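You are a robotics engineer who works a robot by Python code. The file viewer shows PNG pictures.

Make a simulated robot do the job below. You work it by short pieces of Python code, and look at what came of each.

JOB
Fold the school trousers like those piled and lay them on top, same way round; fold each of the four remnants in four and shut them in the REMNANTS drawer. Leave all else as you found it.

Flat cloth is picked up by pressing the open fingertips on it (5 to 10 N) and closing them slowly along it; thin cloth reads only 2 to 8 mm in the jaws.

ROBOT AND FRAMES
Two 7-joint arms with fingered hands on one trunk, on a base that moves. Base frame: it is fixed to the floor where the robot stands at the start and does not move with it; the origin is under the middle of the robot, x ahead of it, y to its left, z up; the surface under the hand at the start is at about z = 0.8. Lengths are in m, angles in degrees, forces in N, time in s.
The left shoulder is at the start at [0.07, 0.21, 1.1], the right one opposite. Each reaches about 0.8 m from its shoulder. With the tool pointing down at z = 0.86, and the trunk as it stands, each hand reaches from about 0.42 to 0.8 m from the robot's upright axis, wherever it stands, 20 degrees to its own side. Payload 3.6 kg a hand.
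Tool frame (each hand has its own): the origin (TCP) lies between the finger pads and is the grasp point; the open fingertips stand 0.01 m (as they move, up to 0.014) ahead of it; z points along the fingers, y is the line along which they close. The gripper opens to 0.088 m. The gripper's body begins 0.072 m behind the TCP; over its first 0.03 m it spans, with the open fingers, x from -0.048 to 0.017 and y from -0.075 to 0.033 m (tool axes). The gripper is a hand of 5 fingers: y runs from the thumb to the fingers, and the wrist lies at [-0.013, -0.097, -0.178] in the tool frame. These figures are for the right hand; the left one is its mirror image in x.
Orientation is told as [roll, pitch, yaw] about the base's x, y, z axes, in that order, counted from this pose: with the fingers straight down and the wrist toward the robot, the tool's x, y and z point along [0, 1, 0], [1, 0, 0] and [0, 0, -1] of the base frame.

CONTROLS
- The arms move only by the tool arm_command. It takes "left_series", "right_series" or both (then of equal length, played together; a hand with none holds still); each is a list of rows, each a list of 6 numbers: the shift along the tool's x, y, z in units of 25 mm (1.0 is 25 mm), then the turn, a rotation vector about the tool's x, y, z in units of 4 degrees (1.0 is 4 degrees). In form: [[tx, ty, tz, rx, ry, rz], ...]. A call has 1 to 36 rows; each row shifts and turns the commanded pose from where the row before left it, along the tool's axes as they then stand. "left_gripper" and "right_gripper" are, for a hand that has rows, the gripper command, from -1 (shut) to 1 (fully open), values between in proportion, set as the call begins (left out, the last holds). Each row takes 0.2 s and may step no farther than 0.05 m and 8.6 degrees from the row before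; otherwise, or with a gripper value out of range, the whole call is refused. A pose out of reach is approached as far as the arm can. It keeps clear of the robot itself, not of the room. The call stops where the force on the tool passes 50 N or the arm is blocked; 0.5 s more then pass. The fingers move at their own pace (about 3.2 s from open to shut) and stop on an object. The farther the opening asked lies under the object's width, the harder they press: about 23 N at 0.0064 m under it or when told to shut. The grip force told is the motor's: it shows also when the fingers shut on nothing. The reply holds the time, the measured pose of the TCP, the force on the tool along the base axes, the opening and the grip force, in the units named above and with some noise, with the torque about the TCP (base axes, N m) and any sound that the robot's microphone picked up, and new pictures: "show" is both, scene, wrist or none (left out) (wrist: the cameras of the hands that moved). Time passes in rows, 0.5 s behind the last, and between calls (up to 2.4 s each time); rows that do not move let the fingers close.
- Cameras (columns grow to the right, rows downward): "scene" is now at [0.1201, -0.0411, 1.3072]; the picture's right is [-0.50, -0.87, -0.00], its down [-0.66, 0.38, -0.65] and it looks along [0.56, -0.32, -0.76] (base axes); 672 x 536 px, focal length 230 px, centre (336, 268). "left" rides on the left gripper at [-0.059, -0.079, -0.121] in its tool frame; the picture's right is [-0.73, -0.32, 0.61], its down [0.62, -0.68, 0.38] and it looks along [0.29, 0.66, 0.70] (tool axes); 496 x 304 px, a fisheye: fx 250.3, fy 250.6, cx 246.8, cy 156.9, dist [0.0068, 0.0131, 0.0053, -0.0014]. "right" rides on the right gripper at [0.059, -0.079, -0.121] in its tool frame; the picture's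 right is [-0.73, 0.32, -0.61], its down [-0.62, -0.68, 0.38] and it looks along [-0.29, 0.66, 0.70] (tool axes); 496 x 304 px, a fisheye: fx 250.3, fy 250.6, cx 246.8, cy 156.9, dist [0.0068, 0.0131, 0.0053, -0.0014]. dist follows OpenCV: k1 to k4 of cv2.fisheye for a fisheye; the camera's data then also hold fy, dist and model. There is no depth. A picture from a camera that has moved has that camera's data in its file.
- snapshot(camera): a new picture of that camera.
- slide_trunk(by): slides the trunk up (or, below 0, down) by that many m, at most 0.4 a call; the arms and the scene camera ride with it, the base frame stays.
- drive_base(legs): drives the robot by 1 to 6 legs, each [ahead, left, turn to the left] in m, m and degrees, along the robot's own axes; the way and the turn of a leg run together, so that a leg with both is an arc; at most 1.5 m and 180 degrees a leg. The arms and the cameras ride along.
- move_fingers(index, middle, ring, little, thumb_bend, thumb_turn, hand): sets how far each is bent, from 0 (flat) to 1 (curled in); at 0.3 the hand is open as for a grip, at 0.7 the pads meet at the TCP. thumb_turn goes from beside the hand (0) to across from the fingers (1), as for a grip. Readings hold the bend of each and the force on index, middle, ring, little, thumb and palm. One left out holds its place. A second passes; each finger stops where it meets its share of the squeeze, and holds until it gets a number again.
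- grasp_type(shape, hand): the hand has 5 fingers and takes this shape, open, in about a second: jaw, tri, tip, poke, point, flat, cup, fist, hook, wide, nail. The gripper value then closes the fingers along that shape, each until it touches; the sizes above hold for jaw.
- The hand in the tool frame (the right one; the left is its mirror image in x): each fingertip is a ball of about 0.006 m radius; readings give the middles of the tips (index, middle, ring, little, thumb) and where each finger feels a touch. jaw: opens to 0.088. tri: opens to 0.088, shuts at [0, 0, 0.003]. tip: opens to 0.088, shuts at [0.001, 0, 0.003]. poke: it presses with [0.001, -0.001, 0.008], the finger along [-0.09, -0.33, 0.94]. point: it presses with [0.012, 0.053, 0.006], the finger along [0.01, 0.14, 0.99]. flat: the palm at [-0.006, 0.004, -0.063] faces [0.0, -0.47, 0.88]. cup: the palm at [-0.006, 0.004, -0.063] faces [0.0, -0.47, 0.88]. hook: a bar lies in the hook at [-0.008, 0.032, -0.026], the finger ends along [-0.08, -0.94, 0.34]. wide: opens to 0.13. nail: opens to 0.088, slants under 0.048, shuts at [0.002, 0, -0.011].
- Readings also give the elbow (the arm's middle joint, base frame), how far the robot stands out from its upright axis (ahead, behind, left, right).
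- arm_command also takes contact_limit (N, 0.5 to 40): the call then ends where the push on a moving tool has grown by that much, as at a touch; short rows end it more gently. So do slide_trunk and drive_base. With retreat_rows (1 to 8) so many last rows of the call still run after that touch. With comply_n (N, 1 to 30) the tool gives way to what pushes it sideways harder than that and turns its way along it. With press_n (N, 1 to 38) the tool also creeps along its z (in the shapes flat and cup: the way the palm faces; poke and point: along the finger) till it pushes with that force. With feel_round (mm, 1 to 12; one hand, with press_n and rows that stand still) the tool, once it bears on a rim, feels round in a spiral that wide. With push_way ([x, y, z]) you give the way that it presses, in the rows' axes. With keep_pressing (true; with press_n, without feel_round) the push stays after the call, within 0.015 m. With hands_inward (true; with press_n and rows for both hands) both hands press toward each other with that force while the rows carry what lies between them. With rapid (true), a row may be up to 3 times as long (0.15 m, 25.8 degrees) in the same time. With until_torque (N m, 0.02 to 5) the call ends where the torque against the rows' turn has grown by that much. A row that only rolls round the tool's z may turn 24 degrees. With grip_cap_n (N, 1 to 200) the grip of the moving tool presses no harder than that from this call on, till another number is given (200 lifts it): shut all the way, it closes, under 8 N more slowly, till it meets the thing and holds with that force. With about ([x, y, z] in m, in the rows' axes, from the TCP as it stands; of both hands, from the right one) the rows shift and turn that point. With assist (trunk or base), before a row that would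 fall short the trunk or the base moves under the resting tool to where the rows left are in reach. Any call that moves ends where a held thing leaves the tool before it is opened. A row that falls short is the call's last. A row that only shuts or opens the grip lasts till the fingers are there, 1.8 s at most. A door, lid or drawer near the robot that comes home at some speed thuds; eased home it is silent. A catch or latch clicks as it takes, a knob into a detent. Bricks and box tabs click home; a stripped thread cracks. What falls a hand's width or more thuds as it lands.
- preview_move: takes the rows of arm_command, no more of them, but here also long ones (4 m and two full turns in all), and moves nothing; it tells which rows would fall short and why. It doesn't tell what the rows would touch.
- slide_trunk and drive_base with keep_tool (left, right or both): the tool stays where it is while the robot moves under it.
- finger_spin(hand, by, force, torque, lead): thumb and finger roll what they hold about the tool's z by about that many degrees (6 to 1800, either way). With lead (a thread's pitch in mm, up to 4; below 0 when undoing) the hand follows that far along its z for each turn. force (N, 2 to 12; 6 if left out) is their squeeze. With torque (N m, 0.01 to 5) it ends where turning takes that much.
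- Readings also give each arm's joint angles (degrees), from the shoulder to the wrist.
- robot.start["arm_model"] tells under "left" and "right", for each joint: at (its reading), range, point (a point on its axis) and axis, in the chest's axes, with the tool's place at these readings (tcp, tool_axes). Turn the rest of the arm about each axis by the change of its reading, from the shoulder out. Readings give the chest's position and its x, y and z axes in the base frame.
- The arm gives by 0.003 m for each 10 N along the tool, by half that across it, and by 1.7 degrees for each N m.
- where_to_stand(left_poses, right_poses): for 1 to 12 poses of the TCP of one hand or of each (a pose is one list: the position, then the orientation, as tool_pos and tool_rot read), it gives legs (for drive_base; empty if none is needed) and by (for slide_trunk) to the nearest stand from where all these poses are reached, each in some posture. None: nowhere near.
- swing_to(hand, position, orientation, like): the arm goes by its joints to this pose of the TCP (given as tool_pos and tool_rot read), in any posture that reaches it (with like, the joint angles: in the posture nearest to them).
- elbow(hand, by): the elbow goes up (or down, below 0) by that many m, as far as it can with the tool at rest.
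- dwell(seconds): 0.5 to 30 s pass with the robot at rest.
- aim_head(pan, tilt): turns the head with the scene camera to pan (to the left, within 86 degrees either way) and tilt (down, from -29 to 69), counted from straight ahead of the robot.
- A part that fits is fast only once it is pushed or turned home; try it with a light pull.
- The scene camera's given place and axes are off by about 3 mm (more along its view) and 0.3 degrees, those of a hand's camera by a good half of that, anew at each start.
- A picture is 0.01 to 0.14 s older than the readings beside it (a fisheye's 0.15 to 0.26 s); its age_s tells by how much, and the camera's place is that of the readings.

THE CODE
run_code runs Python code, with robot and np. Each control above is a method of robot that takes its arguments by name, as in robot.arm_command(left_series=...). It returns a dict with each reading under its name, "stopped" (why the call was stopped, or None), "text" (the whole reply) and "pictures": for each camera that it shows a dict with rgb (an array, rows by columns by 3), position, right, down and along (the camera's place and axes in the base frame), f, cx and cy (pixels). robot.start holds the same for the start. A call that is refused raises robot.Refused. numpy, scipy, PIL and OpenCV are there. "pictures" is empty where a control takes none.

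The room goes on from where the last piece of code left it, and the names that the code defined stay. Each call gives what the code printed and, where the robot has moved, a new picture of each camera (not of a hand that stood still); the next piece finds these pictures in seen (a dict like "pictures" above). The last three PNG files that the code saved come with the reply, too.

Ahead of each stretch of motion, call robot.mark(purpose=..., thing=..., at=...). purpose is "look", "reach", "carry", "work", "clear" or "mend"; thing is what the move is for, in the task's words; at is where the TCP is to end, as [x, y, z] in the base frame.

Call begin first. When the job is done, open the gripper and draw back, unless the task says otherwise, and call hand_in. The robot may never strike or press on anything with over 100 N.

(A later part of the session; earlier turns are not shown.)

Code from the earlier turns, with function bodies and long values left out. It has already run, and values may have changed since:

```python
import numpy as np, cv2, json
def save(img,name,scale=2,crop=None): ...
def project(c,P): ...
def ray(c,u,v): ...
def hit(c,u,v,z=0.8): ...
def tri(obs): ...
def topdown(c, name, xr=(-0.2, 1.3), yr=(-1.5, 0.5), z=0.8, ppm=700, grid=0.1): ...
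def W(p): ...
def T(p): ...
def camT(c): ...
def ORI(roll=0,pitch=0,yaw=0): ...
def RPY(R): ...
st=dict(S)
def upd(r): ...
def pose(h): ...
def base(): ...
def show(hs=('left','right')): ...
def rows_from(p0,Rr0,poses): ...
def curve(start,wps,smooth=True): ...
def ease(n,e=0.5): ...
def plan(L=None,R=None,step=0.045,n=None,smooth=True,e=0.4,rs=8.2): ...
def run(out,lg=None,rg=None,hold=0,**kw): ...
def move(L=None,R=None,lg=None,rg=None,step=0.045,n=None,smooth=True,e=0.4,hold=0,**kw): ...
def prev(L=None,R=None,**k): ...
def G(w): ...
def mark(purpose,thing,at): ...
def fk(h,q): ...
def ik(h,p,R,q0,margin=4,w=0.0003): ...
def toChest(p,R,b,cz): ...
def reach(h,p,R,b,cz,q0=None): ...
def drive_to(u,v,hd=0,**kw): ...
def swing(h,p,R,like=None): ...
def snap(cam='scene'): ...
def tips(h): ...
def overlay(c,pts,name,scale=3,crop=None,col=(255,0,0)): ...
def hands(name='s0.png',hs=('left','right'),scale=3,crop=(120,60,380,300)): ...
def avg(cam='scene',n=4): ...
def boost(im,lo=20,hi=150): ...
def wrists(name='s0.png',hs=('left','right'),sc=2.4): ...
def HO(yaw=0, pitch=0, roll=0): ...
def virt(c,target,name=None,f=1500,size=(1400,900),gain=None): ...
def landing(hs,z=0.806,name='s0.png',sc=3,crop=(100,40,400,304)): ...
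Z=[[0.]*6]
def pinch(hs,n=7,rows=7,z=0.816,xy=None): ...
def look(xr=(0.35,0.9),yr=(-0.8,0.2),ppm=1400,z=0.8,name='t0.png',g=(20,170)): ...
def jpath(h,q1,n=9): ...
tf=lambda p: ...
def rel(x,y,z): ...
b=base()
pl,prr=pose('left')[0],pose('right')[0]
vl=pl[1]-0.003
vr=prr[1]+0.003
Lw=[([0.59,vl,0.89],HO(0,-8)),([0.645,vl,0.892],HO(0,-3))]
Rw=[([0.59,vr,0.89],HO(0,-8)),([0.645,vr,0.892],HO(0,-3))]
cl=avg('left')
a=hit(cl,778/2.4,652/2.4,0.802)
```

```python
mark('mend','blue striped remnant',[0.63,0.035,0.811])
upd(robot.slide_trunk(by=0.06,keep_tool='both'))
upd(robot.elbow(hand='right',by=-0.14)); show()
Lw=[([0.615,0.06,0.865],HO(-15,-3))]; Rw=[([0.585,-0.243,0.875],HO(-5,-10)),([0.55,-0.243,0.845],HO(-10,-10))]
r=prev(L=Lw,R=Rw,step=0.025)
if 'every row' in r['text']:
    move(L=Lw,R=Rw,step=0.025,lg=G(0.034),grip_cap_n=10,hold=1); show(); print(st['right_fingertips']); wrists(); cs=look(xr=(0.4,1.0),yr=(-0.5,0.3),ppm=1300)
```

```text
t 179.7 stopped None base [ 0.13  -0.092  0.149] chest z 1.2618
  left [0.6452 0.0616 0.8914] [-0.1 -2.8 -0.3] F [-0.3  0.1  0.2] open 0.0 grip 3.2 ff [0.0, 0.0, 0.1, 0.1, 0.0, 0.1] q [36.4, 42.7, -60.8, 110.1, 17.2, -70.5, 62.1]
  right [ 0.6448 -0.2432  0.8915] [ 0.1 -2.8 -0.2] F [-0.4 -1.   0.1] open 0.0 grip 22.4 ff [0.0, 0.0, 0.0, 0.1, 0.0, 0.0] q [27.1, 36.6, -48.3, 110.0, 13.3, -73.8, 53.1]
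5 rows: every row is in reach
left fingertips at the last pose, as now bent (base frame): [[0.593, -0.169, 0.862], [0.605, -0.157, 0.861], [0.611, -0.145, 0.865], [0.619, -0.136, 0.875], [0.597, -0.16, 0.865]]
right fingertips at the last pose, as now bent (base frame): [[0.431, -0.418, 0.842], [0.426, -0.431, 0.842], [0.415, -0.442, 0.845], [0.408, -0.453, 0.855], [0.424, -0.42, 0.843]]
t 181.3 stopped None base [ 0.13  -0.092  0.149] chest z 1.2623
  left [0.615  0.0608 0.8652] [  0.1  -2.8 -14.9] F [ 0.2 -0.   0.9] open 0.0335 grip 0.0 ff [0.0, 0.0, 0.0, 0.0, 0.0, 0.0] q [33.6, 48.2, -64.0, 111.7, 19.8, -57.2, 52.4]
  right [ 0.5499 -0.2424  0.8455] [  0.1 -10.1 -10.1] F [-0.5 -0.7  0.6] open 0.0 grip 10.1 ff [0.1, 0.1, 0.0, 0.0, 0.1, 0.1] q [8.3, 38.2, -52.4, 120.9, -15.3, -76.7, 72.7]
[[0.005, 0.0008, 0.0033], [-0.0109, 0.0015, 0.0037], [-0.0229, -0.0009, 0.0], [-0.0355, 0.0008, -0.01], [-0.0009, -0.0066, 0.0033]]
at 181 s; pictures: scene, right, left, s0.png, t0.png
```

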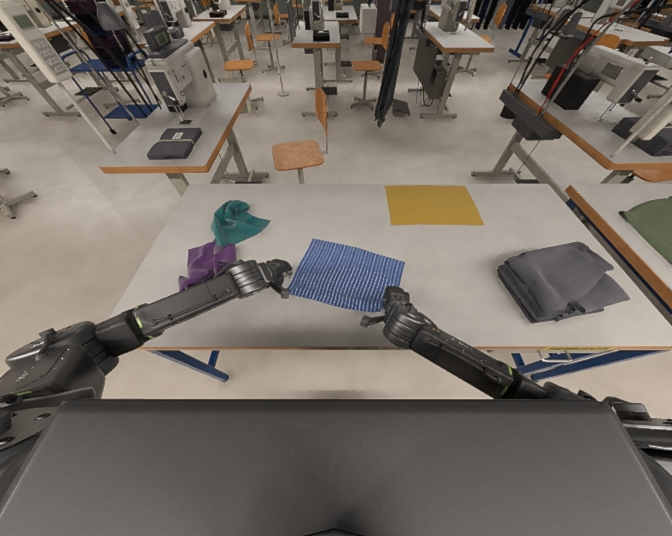

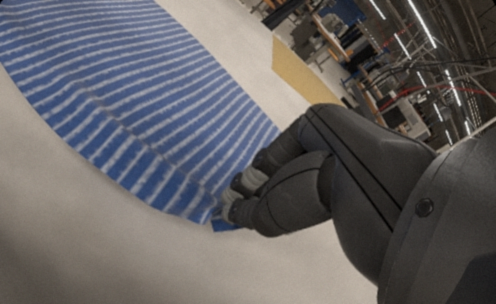

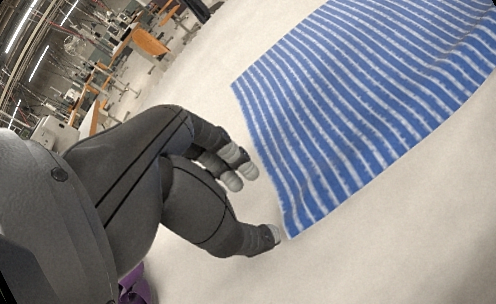

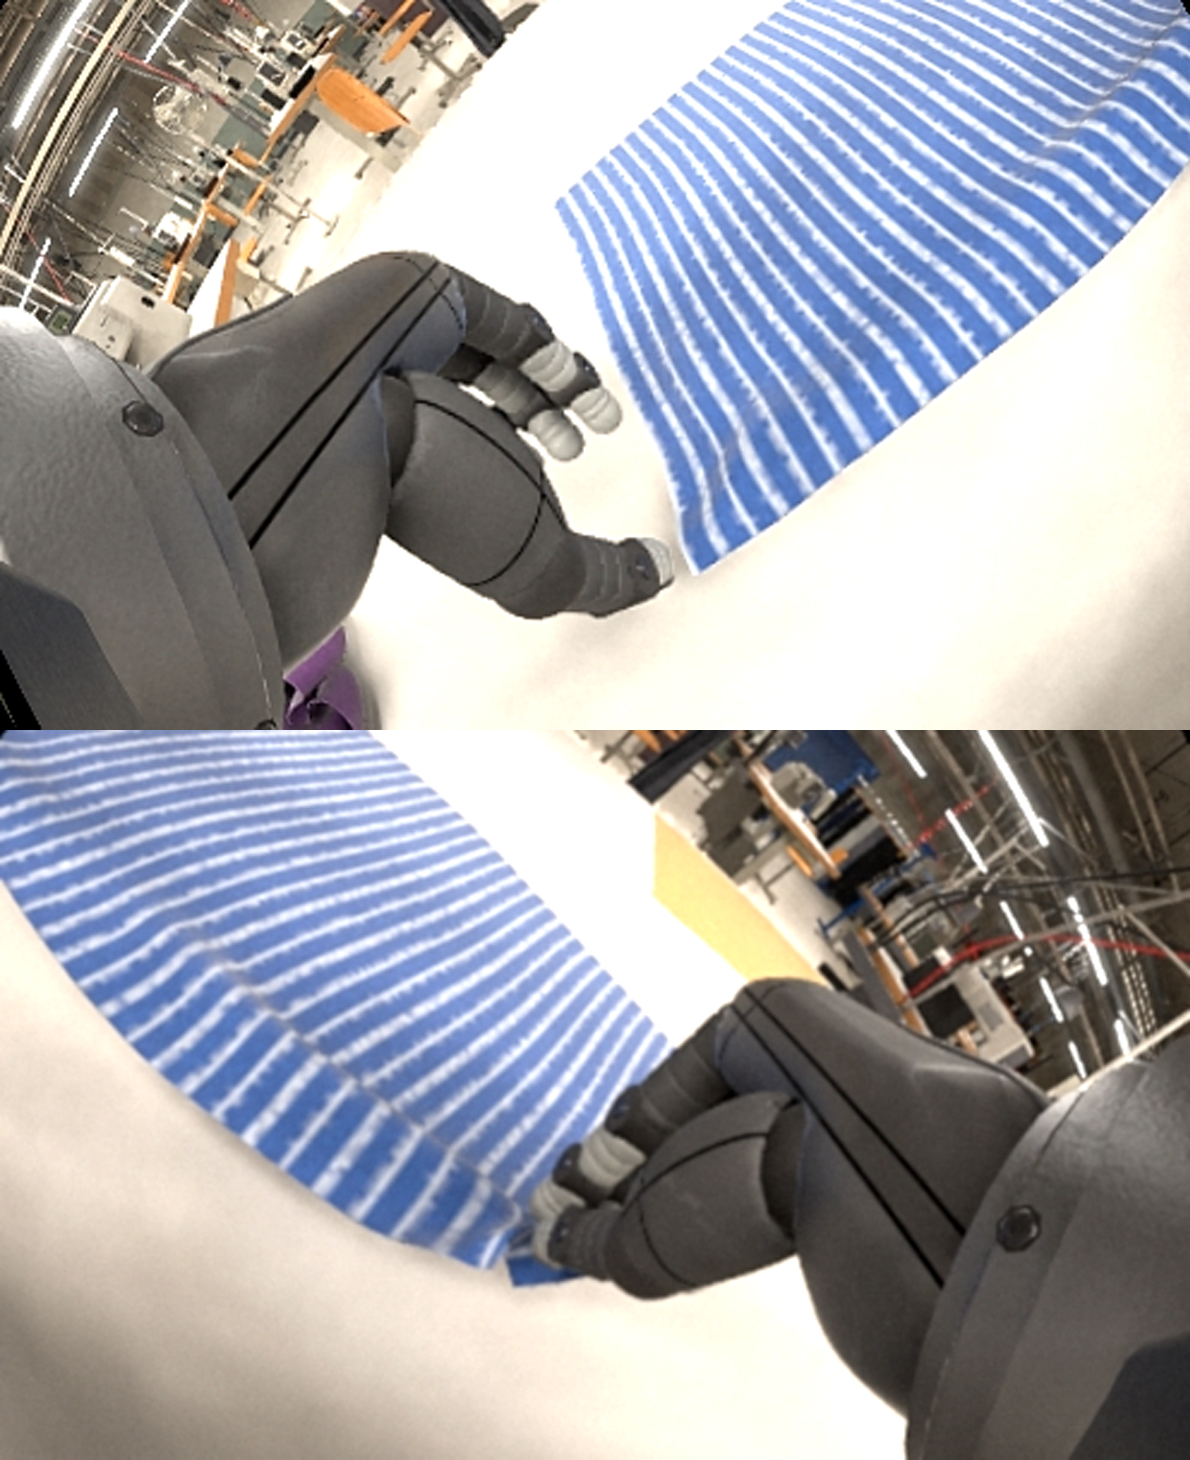

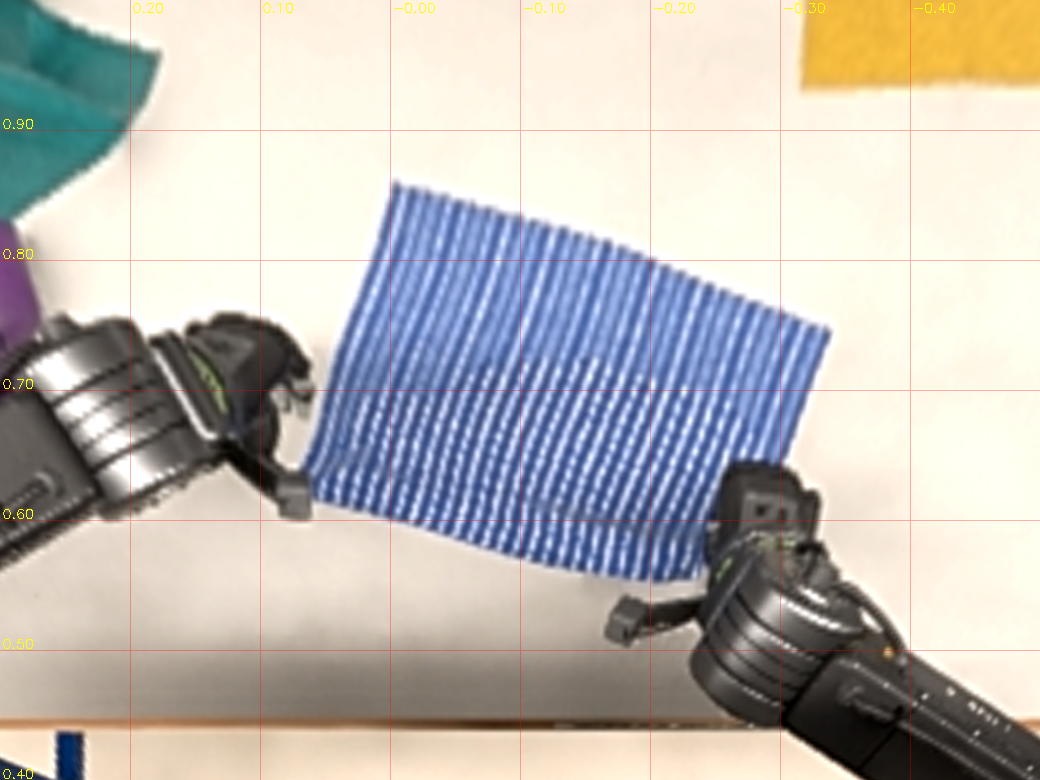

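```python
def pinch(hs,n=7,rows=7,z=0.815,xy=None,cap=10,R=None):
    kw={}
    for h in hs:
        p,_=pose(h); q=p.copy(); q[2]=z
        if xy and h in xy: q[:2]=xy[h]
        kw['L' if h=='left' else 'R']=[(q,R[h] if R else None)]
    move(step=0.02,**kw)
    upd(robot.arm_command(**{h+'_series':Z*3 for h in hs},press_n=n))
    upd(robot.arm_command(**{h+'_series':Z*rows for h in hs},**{h+'_gripper':-1 for h in hs},press_n=n,grip_cap_n=cap))
    for h in hs: print('shut',h,np.round(pose(h)[0],4),st[h+'_force'],st[h+'_opening'],st[h+'_grasp_force'],st[h+'_fingertips'][:2],st[h+'_fingertips'][4])
cl=avg('left'); a=hit(cl,697/2.4,574/2.4,0.803); print(a)
yw=np.radians(-16); f=np.array([np.cos(yw),np.sin(yw)]); l=np.array([-np.sin(yw),np.cos(yw)])
g=a[:2]+f*0.024-l*0.027
mark('mend','blue striped remnant',np.r_[g,0.811])
move(L=[(np.r_[g,0.83],HO(-16,0))],step=0.03); landing(('left',),z=0.802,name='s1.png')
pinch(('left',))
pl,prr=pose('left')[0],pose('right')[0]; d=np.linalg.norm((pl-prr)[:2]); print('span',d)
hands('s2.png')
```

```text
[0.61353193 0.07551335 0.803     ]
shut left [0.6293 0.0424 0.8117] [0.3, 0.8, 7.2] 0.0 9.4 [[-0.0057, 0.0033, 0.0044], [0.0093, 0.001, 0.005]] [-0.0004, -0.0078, 0.0041]
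span 0.29570610409661807
at 188 s; pictures: scene, left, s1.png, s2.png
```

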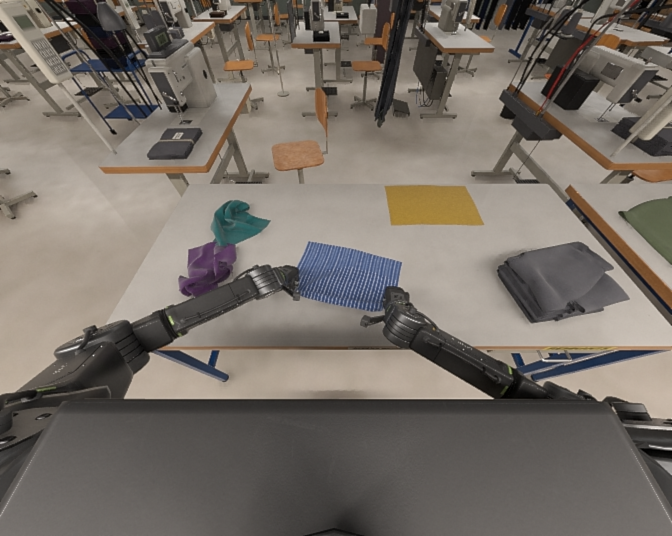

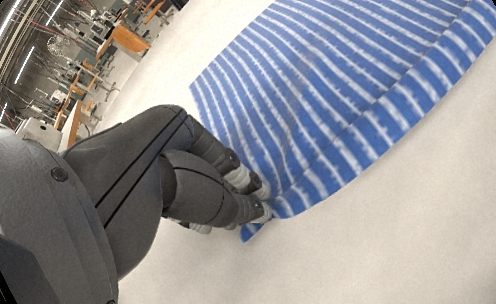

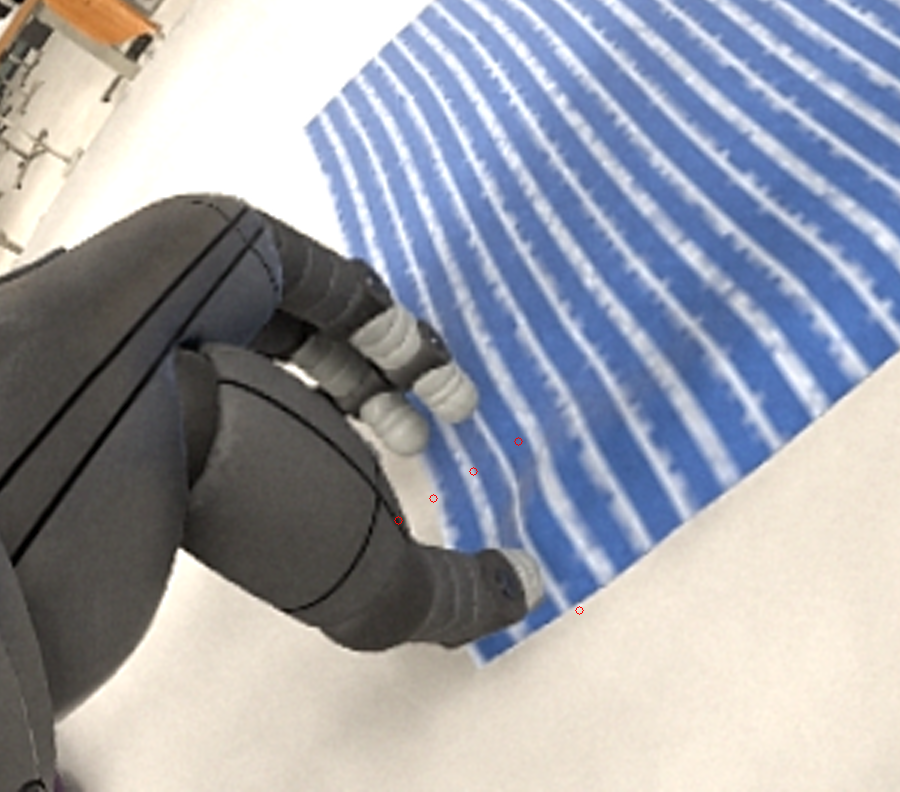

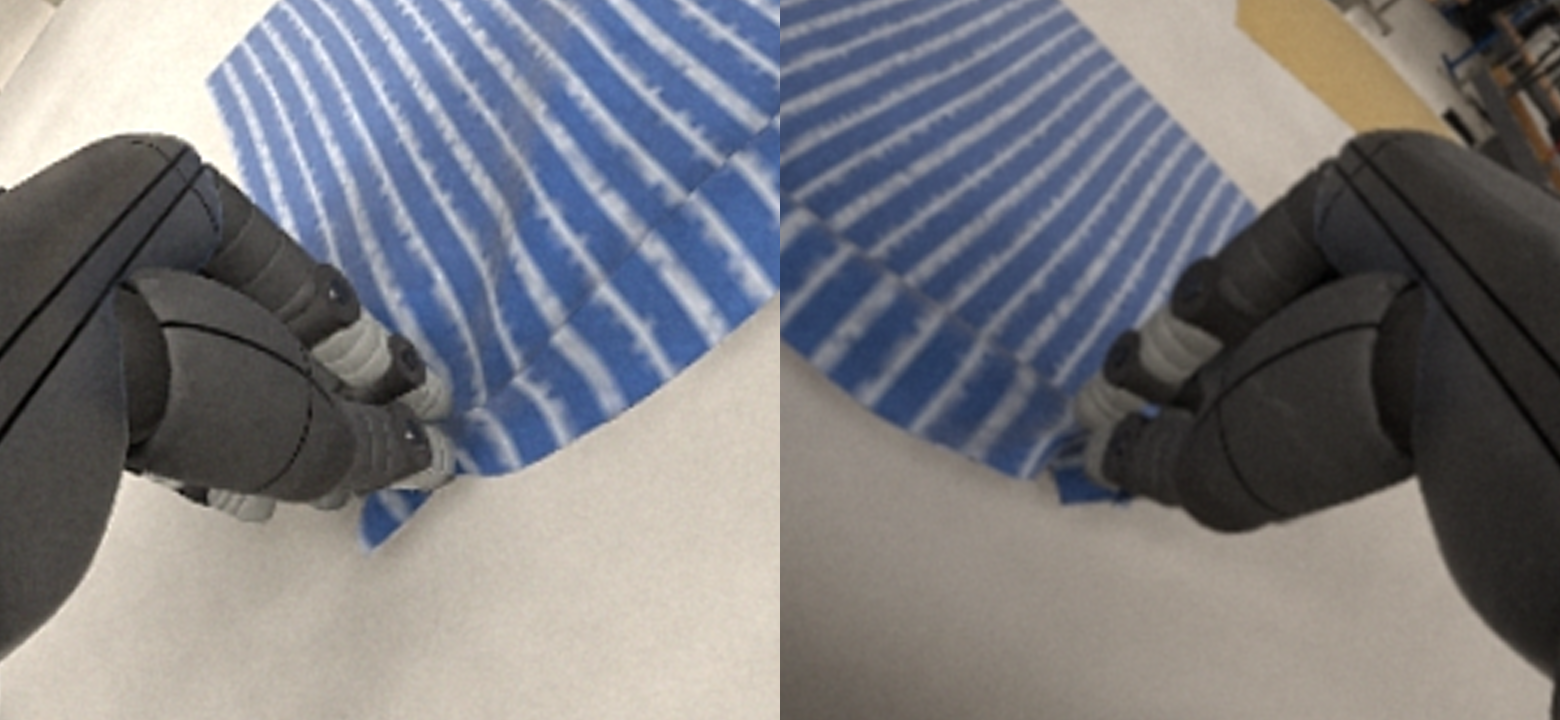

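```python
mark('work','blue striped remnant',[0.73,-0.243,0.825])
vl=0.058; vr=-0.241
Lw=[([0.60,0.05,0.835],HO(-10,-5)),([0.545,vl,0.85],HO(0,-10))]; Rw=[([0.55,vr,0.85],HO(0,-10))]
move(L=Lw,R=Rw,step=0.025)
Lw=[([0.58,vl,0.885],HO(0,-10)),([0.64,vl,0.892],HO(0,-6))]; Rw=[([0.58,vr,0.885],HO(0,-10)),([0.64,vr,0.892],HO(0,-6))]
move(L=Lw,R=Rw,step=0.025); show(); wrists()
print(st['left_fingertips'],st['right_fingertips'])
cs=look(xr=(0.4,1.0),yr=(-0.5,0.3),ppm=1300)
```

```text
t 191.0 stopped None base [ 0.13  -0.092  0.149] chest z 1.2617
  left [0.6393 0.0579 0.8912] [ 0.1 -5.7 -0.2] F [-0.2 -0.2  0.1] open 0.0 grip 10.3 ff [0.0, 0.0, 0.0, 0.1, 0.1, 0.0] q [30.6, 41.1, -56.1, 112.2, 11.2, -71.1, 60.9]
  right [ 0.6392 -0.2408  0.8931] [ 0.  -6.   0.2] F [-1.1 -0.2 -0.4] open 0.0 grip 10.2 ff [0.0, 0.0, 0.0, 0.0, 0.1, 0.1] q [25.2, 37.4, -48.8, 112.4, 9.1, -72.3, 55.1]
[[-0.0063, 0.0012, 0.0039], [0.0093, 0.001, 0.005], [0.0235, -0.0006, 0.0003], [0.0366, 0.0005, -0.0094], [-0.0001, -0.007, 0.0046]] [[0.0074, 0.001, 0.0036], [-0.0096, 0.0012, 0.0048], [-0.0229, -0.0009, 0.0], [-0.0355, 0.0008, -0.01], [-0.0009, -0.0056, 0.0033]]
at 191 s; pictures: scene, right, left, s0.png, t0.png
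```

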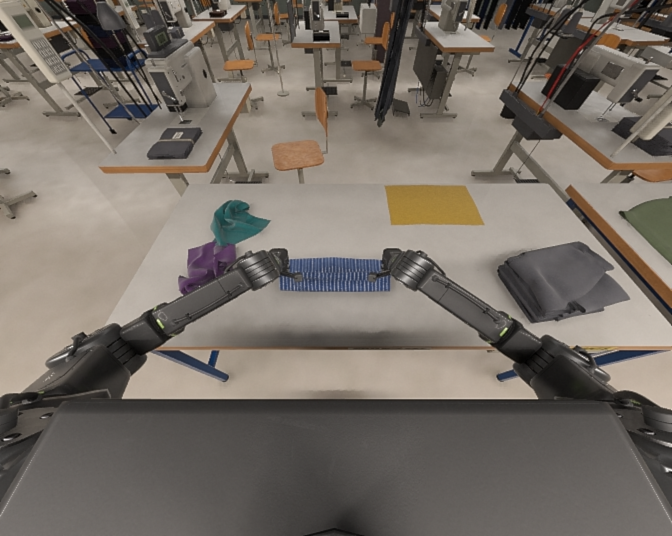

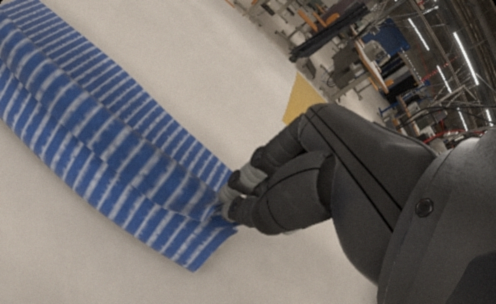

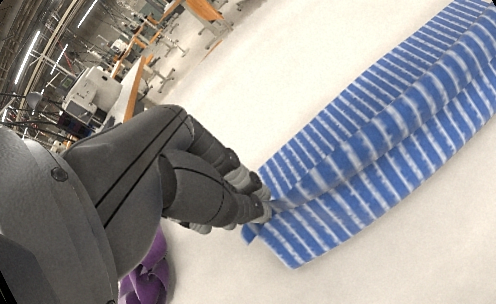

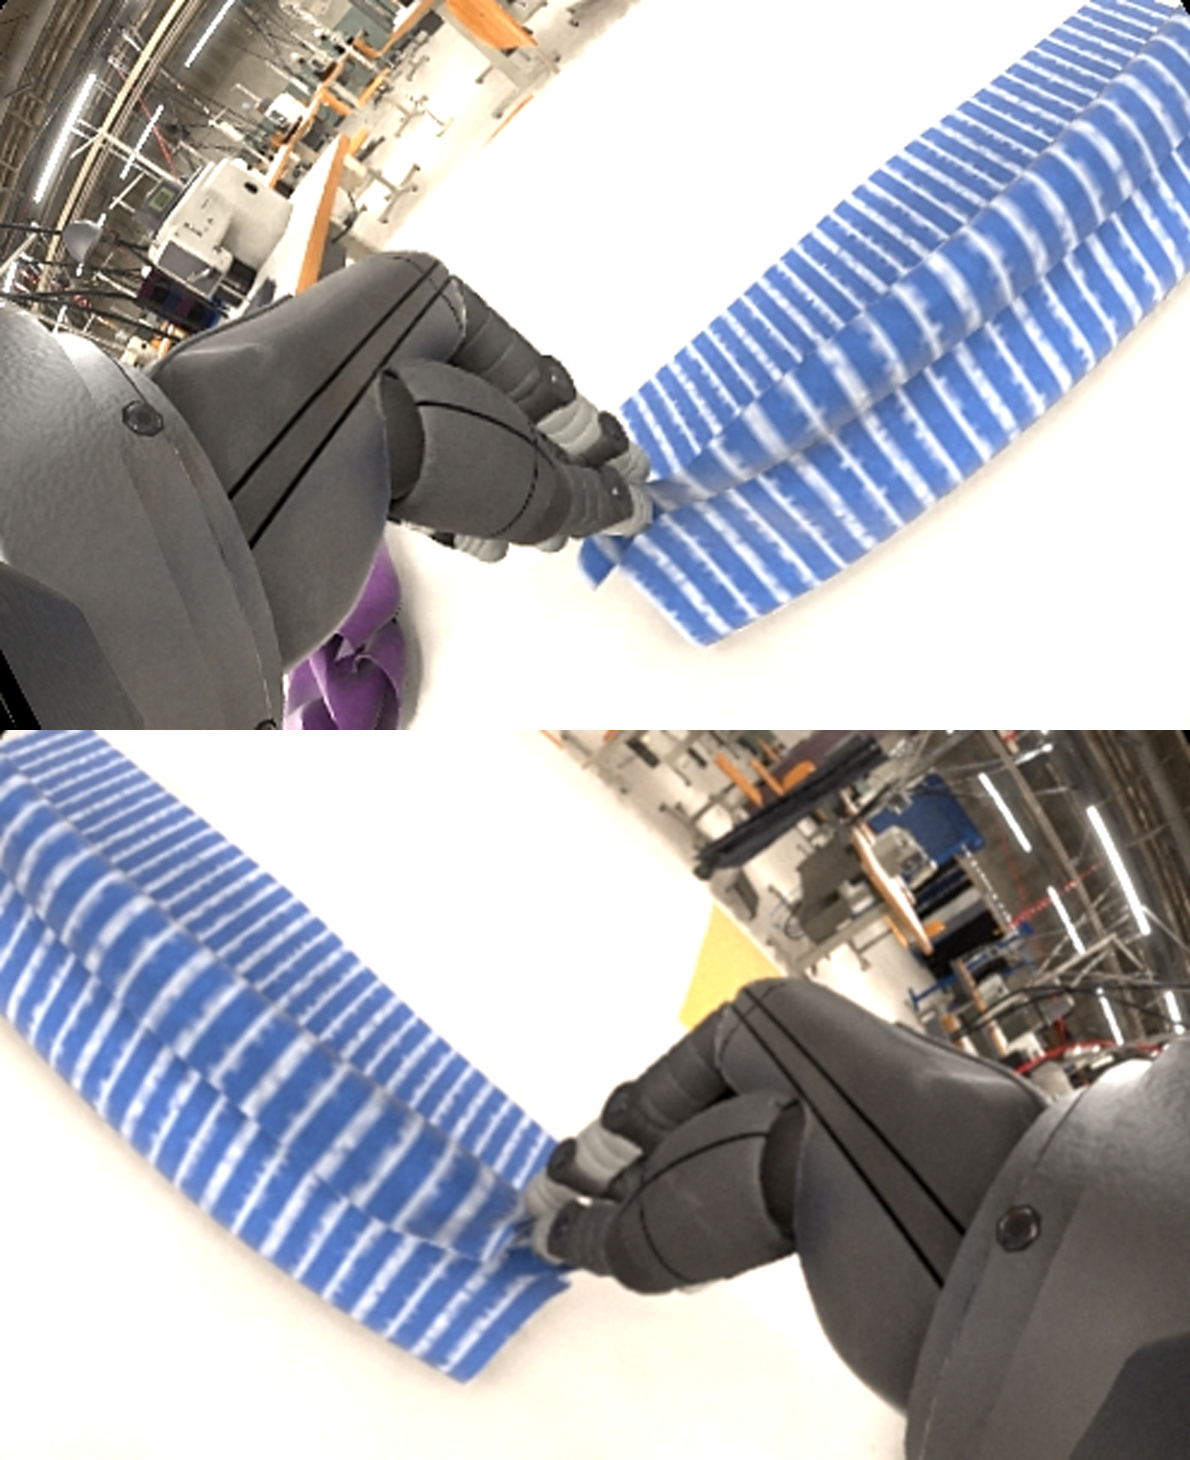

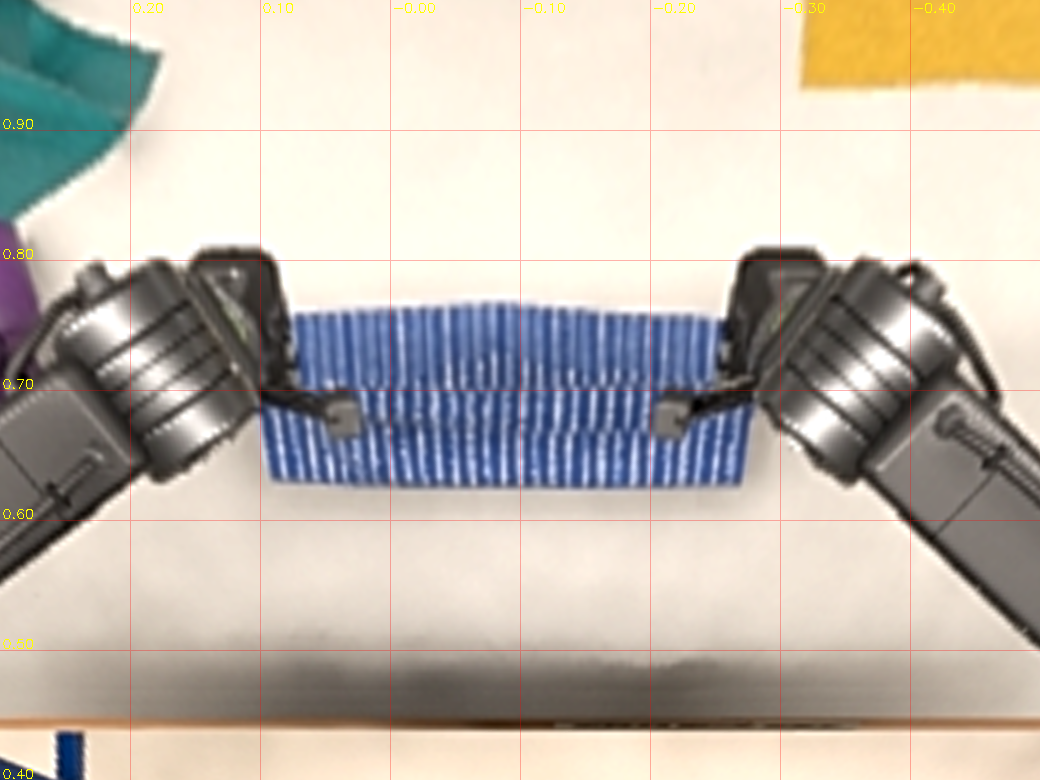

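```python
Lw=[([0.69,vl,0.865],HO(0,4)),([0.718,vl,0.826],HO(0,12))]; Rw=[([0.69,vr,0.865],HO(0,4)),([0.718,vr,0.826],HO(0,12))]
r=prev(L=Lw,R=Rw,step=0.025)
if 'every row' in r['text']:
    move(L=Lw,R=Rw,step=0.025); show()
    cs=look(xr=(0.5,0.9),yr=(-0.4,0.2),ppm=1600,name='t1.png')
    mark('clear','blue striped remnant',[0.78,vr,0.85])
    upd(robot.arm_command(left_series=Z*3,right_series=Z*3,left_gripper=G(0.04),right_gripper=G(0.04)))
    wrists(); cs=look(xr=(0.5,0.9),yr=(-0.4,0.2),ppm=1600)
```

```text
5 rows: every row is in reach
left fingertips at the last pose, as now bent (base frame): [[0.691, -0.208, 0.822], [0.695, -0.193, 0.821], [0.699, -0.18, 0.826], [0.707, -0.169, 0.836], [0.685, -0.199, 0.823]]
right fingertips at the last pose, as now bent (base frame): [[0.588, -0.475, 0.822], [0.582, -0.49, 0.82], [0.577, -0.502, 0.825], [0.576, -0.516, 0.835], [0.579, -0.479, 0.824]]
t 192.8 stopped None base [ 0.13  -0.092  0.149] chest z 1.2628
  left [0.718  0.0583 0.8258] [ 0.1 11.8  0.2] F [0.1 1.  0.7] open 0.0 grip 9.9 ff [0.0, 0.0, 0.0, 0.1, 0.0, 0.1] q [43.4, 25.1, -56.5, 72.6, 31.7, -65.6, 41.0]
  right [ 0.7182 -0.2407  0.8253] [ 0.2 11.9  0.1] F [-1.2 -0.5  0.4] open 0.0 grip 10.6 ff [0.0, 0.0, 0.0, 0.1, 0.0, 0.0] q [40.5, 22.5, -50.5, 72.1, 28.5, -67.2, 37.4]
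at 195 s; pictures: scene, right, left, t1.png, s0.png, t0.png
```

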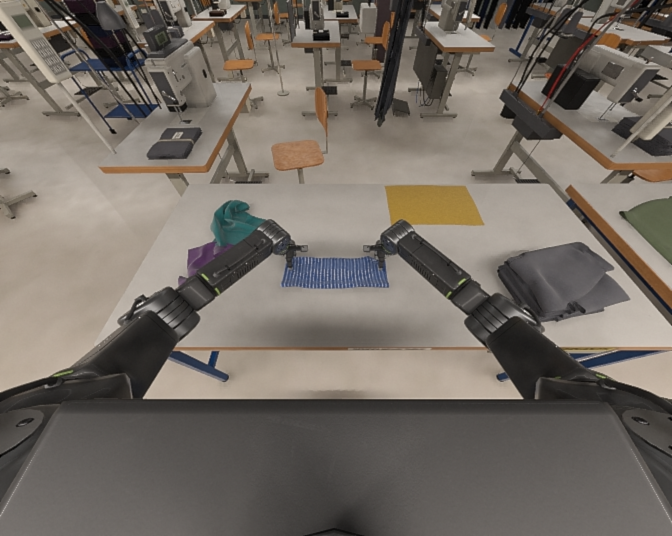

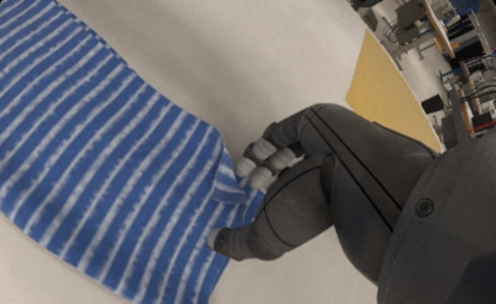

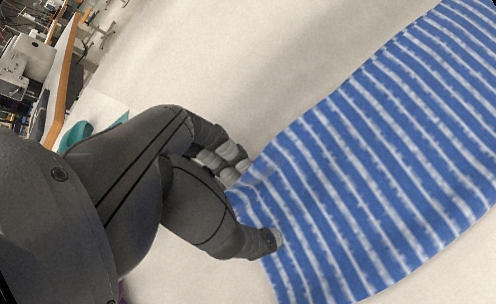

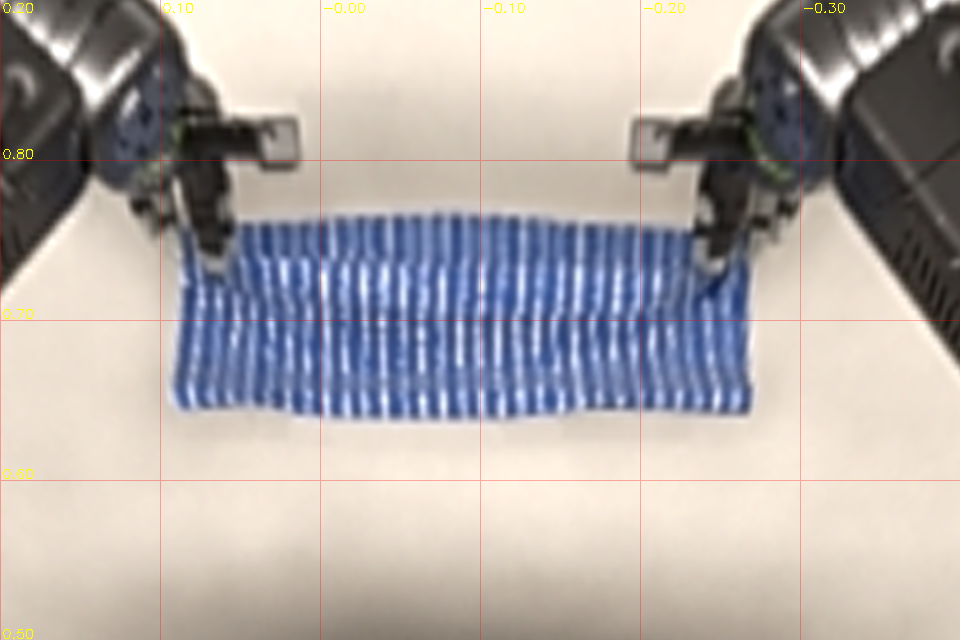

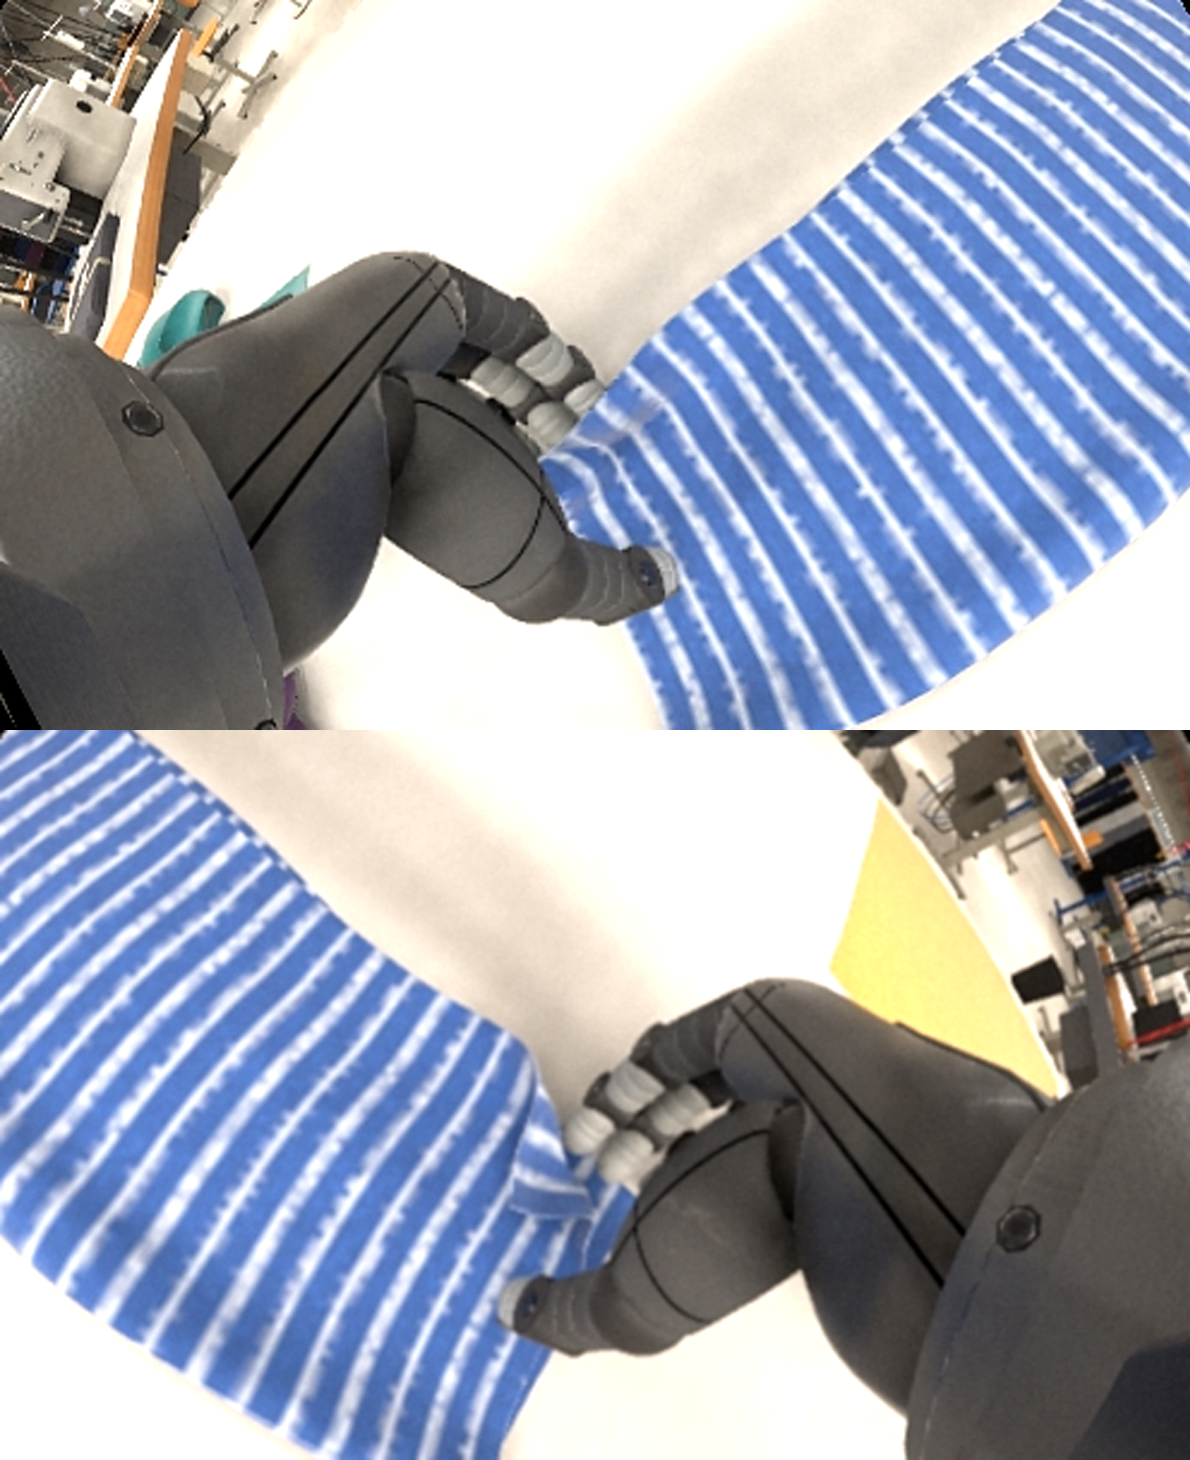

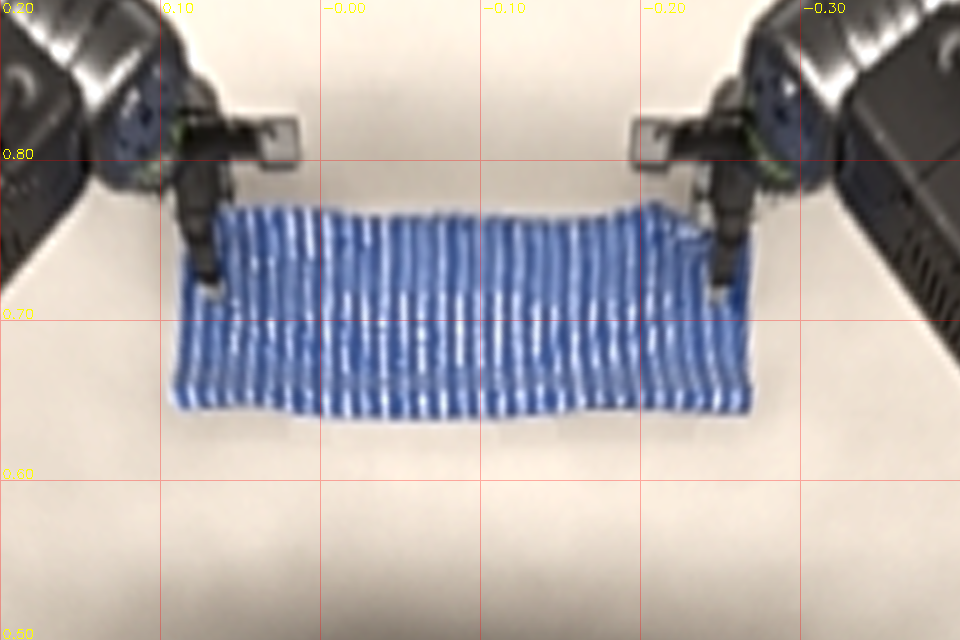

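```python
Lw=[([0.735,vl,0.822],HO(0,2)),([0.76,vl+0.004,0.818],HO(0,-4)),([0.80,vl+0.012,0.819],HO(0,-6)),([0.80,vl+0.04,0.87],HO(0,-12))]
Rw=[([0.735,vr+0.004,0.822],HO(0,2)),([0.76,vr,0.818],HO(0,-4)),([0.80,vr-0.02,0.819],HO(0,-6)),([0.80,vr-0.05,0.87],HO(0,-12))]
r=prev(L=Lw,R=Rw,step=0.022,smooth=False)
if 'every row' in r['text']:
    move(L=Lw,R=Rw,step=0.022,smooth=False); show()
    wrists(); cs=look(xr=(0.5,0.9),yr=(-0.4,0.2),ppm=1600)
```

```text
11 rows: every row is in reach
left fingertips at the last pose, as now bent (base frame): [[0.805, -0.207, 0.872], [0.81, -0.194, 0.873], [0.814, -0.181, 0.876], [0.819, -0.169, 0.886], [0.758, -0.184, 0.863]]
right fingertips at the last pose, as now bent (base frame): [[0.67, -0.561, 0.873], [0.665, -0.574, 0.873], [0.66, -0.587, 0.875], [0.655, -0.599, 0.886], [0.62, -0.547, 0.862]]
t 197.6 stopped None base [ 0.13  -0.092  0.149] chest z 1.2624
  left [0.8004 0.0979 0.8703] [ -0.1 -11.7  -0.1] F [-0.  -1.3  0.1] open 0.0394 grip 0.1 ff [0.1, 0.1, 0.0, 0.1, 0.1, 0.1] q [43.8, 28.5, -54.4, 71.0, 16.8, -45.6, 46.7]
  right [ 0.7996 -0.2906  0.8701] [  0.1 -11.8  -0.2] F [-0.2 -0.1  0. ] open 0.0389 grip 0.0 ff [0.1, 0.0, 0.1, 0.0, 0.0, 0.0] q [40.9, 27.3, -48.6, 71.2, 15.8, -46.1, 42.2]
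at 198 s; pictures: scene, right, left, s0.png, t0.png
```

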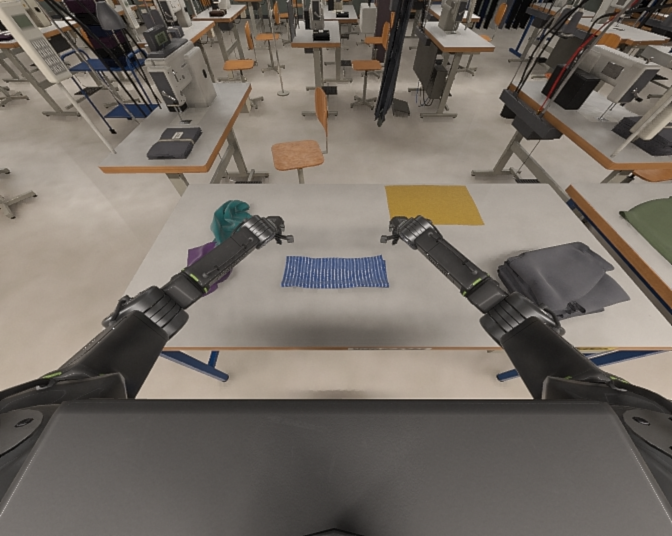

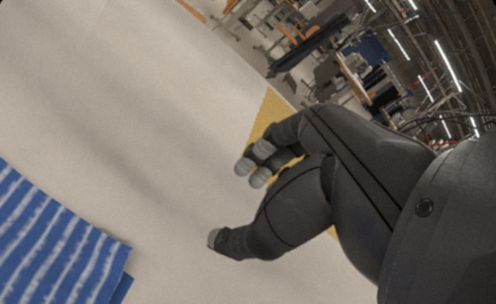

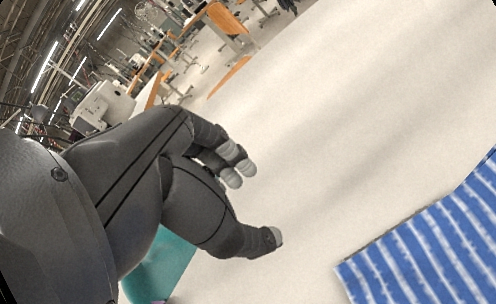

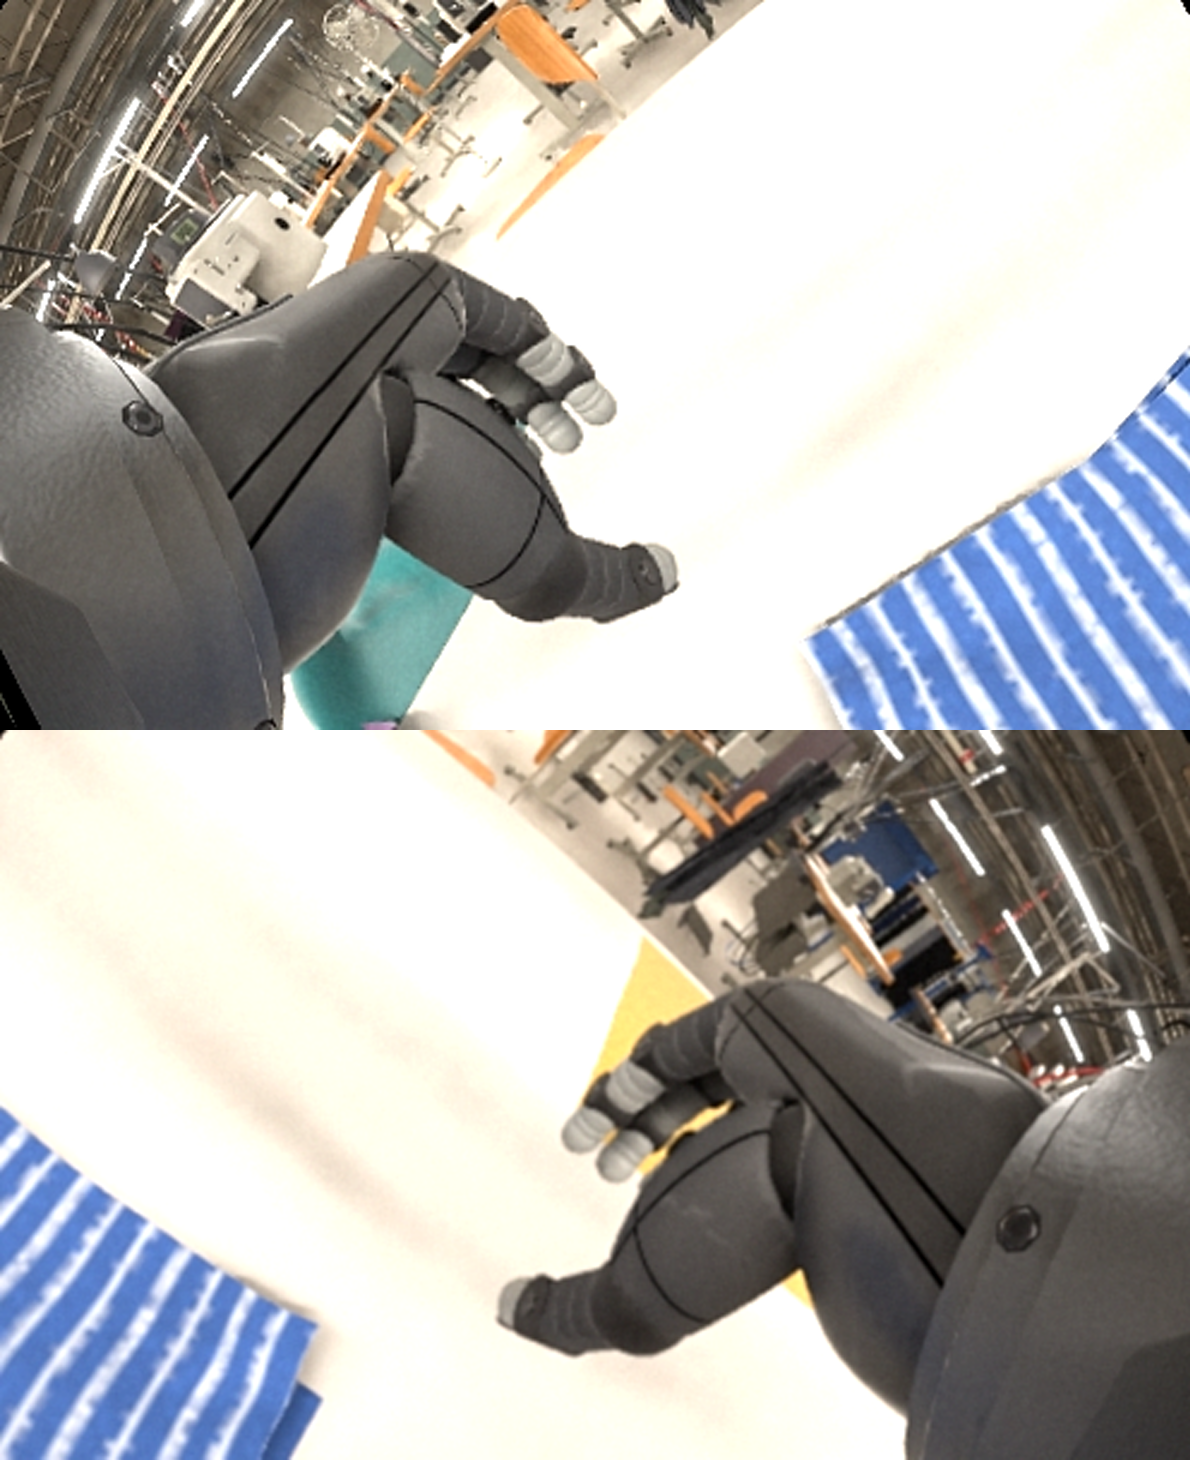

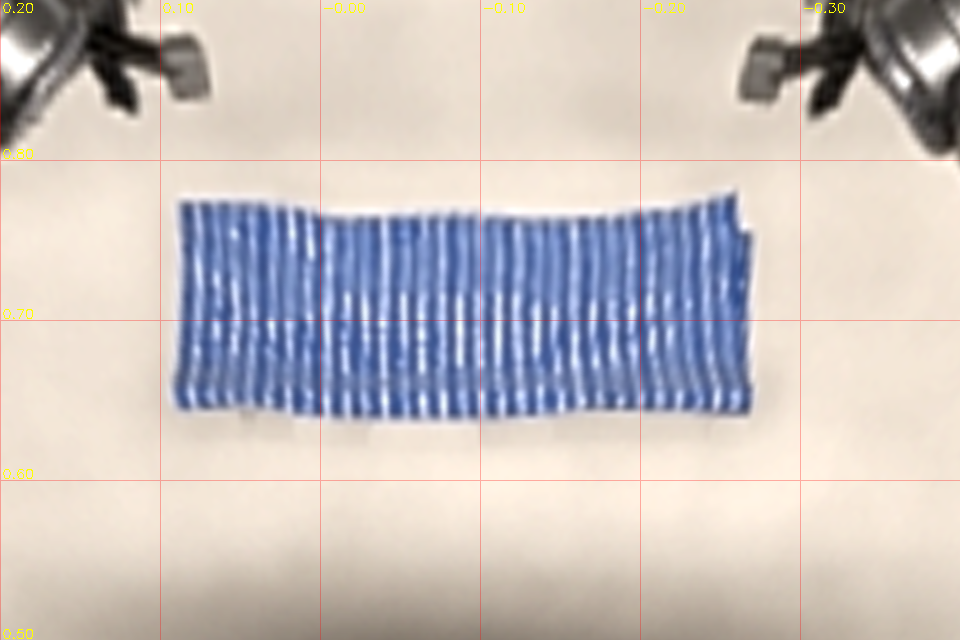

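```python
mark('reach','blue striped remnant',[0.70,-0.25,0.811])
Lw=[([0.72,0.03,0.90],HO(-30,-10)),([0.60,-0.12,0.88],HO(-88,-3))]
Rw=[([0.74,-0.42,0.91],HO(0,-15))]
r=prev(L=Lw,R=Rw)
if 'every row' in r['text']:
    move(L=Lw,R=Rw,lg=G(0.036))
    drive_to(0.23,-0.16,0); show()
    wrists(hs=('left',),sc=3); cs=look(xr=(0.5,0.9),yr=(-0.4,0.2),ppm=1600)
```

```text
13 rows: every row is in reach
left fingertips at the last pose, as now bent (base frame): [[0.505, -0.349, 0.876], [0.518, -0.353, 0.877], [0.531, -0.358, 0.88], [0.542, -0.363, 0.891], [0.526, -0.301, 0.876]]
right fingertips at the last pose, as now bent (base frame): [[0.568, -0.661, 0.914], [0.563, -0.674, 0.914], [0.558, -0.687, 0.916], [0.552, -0.699, 0.927], [0.519, -0.648, 0.9]]
t 203.1 stopped None base [ 0.233 -0.162 -0.351] chest z 1.2617
  left [ 0.6983 -0.19    0.8796] [  0.1  -2.9 -88.4] F [-0.   0.3  0.3] open 0.0374 grip 0.0 ff [0.0, 0.0, 0.1, 0.1, 0.1, 0.0] q [56.6, 26.0, -81.4, 87.5, 83.3, -47.8, -37.1]
  right [ 0.8381 -0.4906  0.9108] [ -0.  -15.2   0.1] F [-0.6 -1.  -0.4] open 0.0389 grip 0.0 ff [0.0, 0.1, 0.1, 0.0, 0.0, 0.0] q [31.4, 52.3, -43.7, 90.3, 26.9, -39.8, 41.0]
at 203 s; pictures: scene, right, left, s0.png, t0.png
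```

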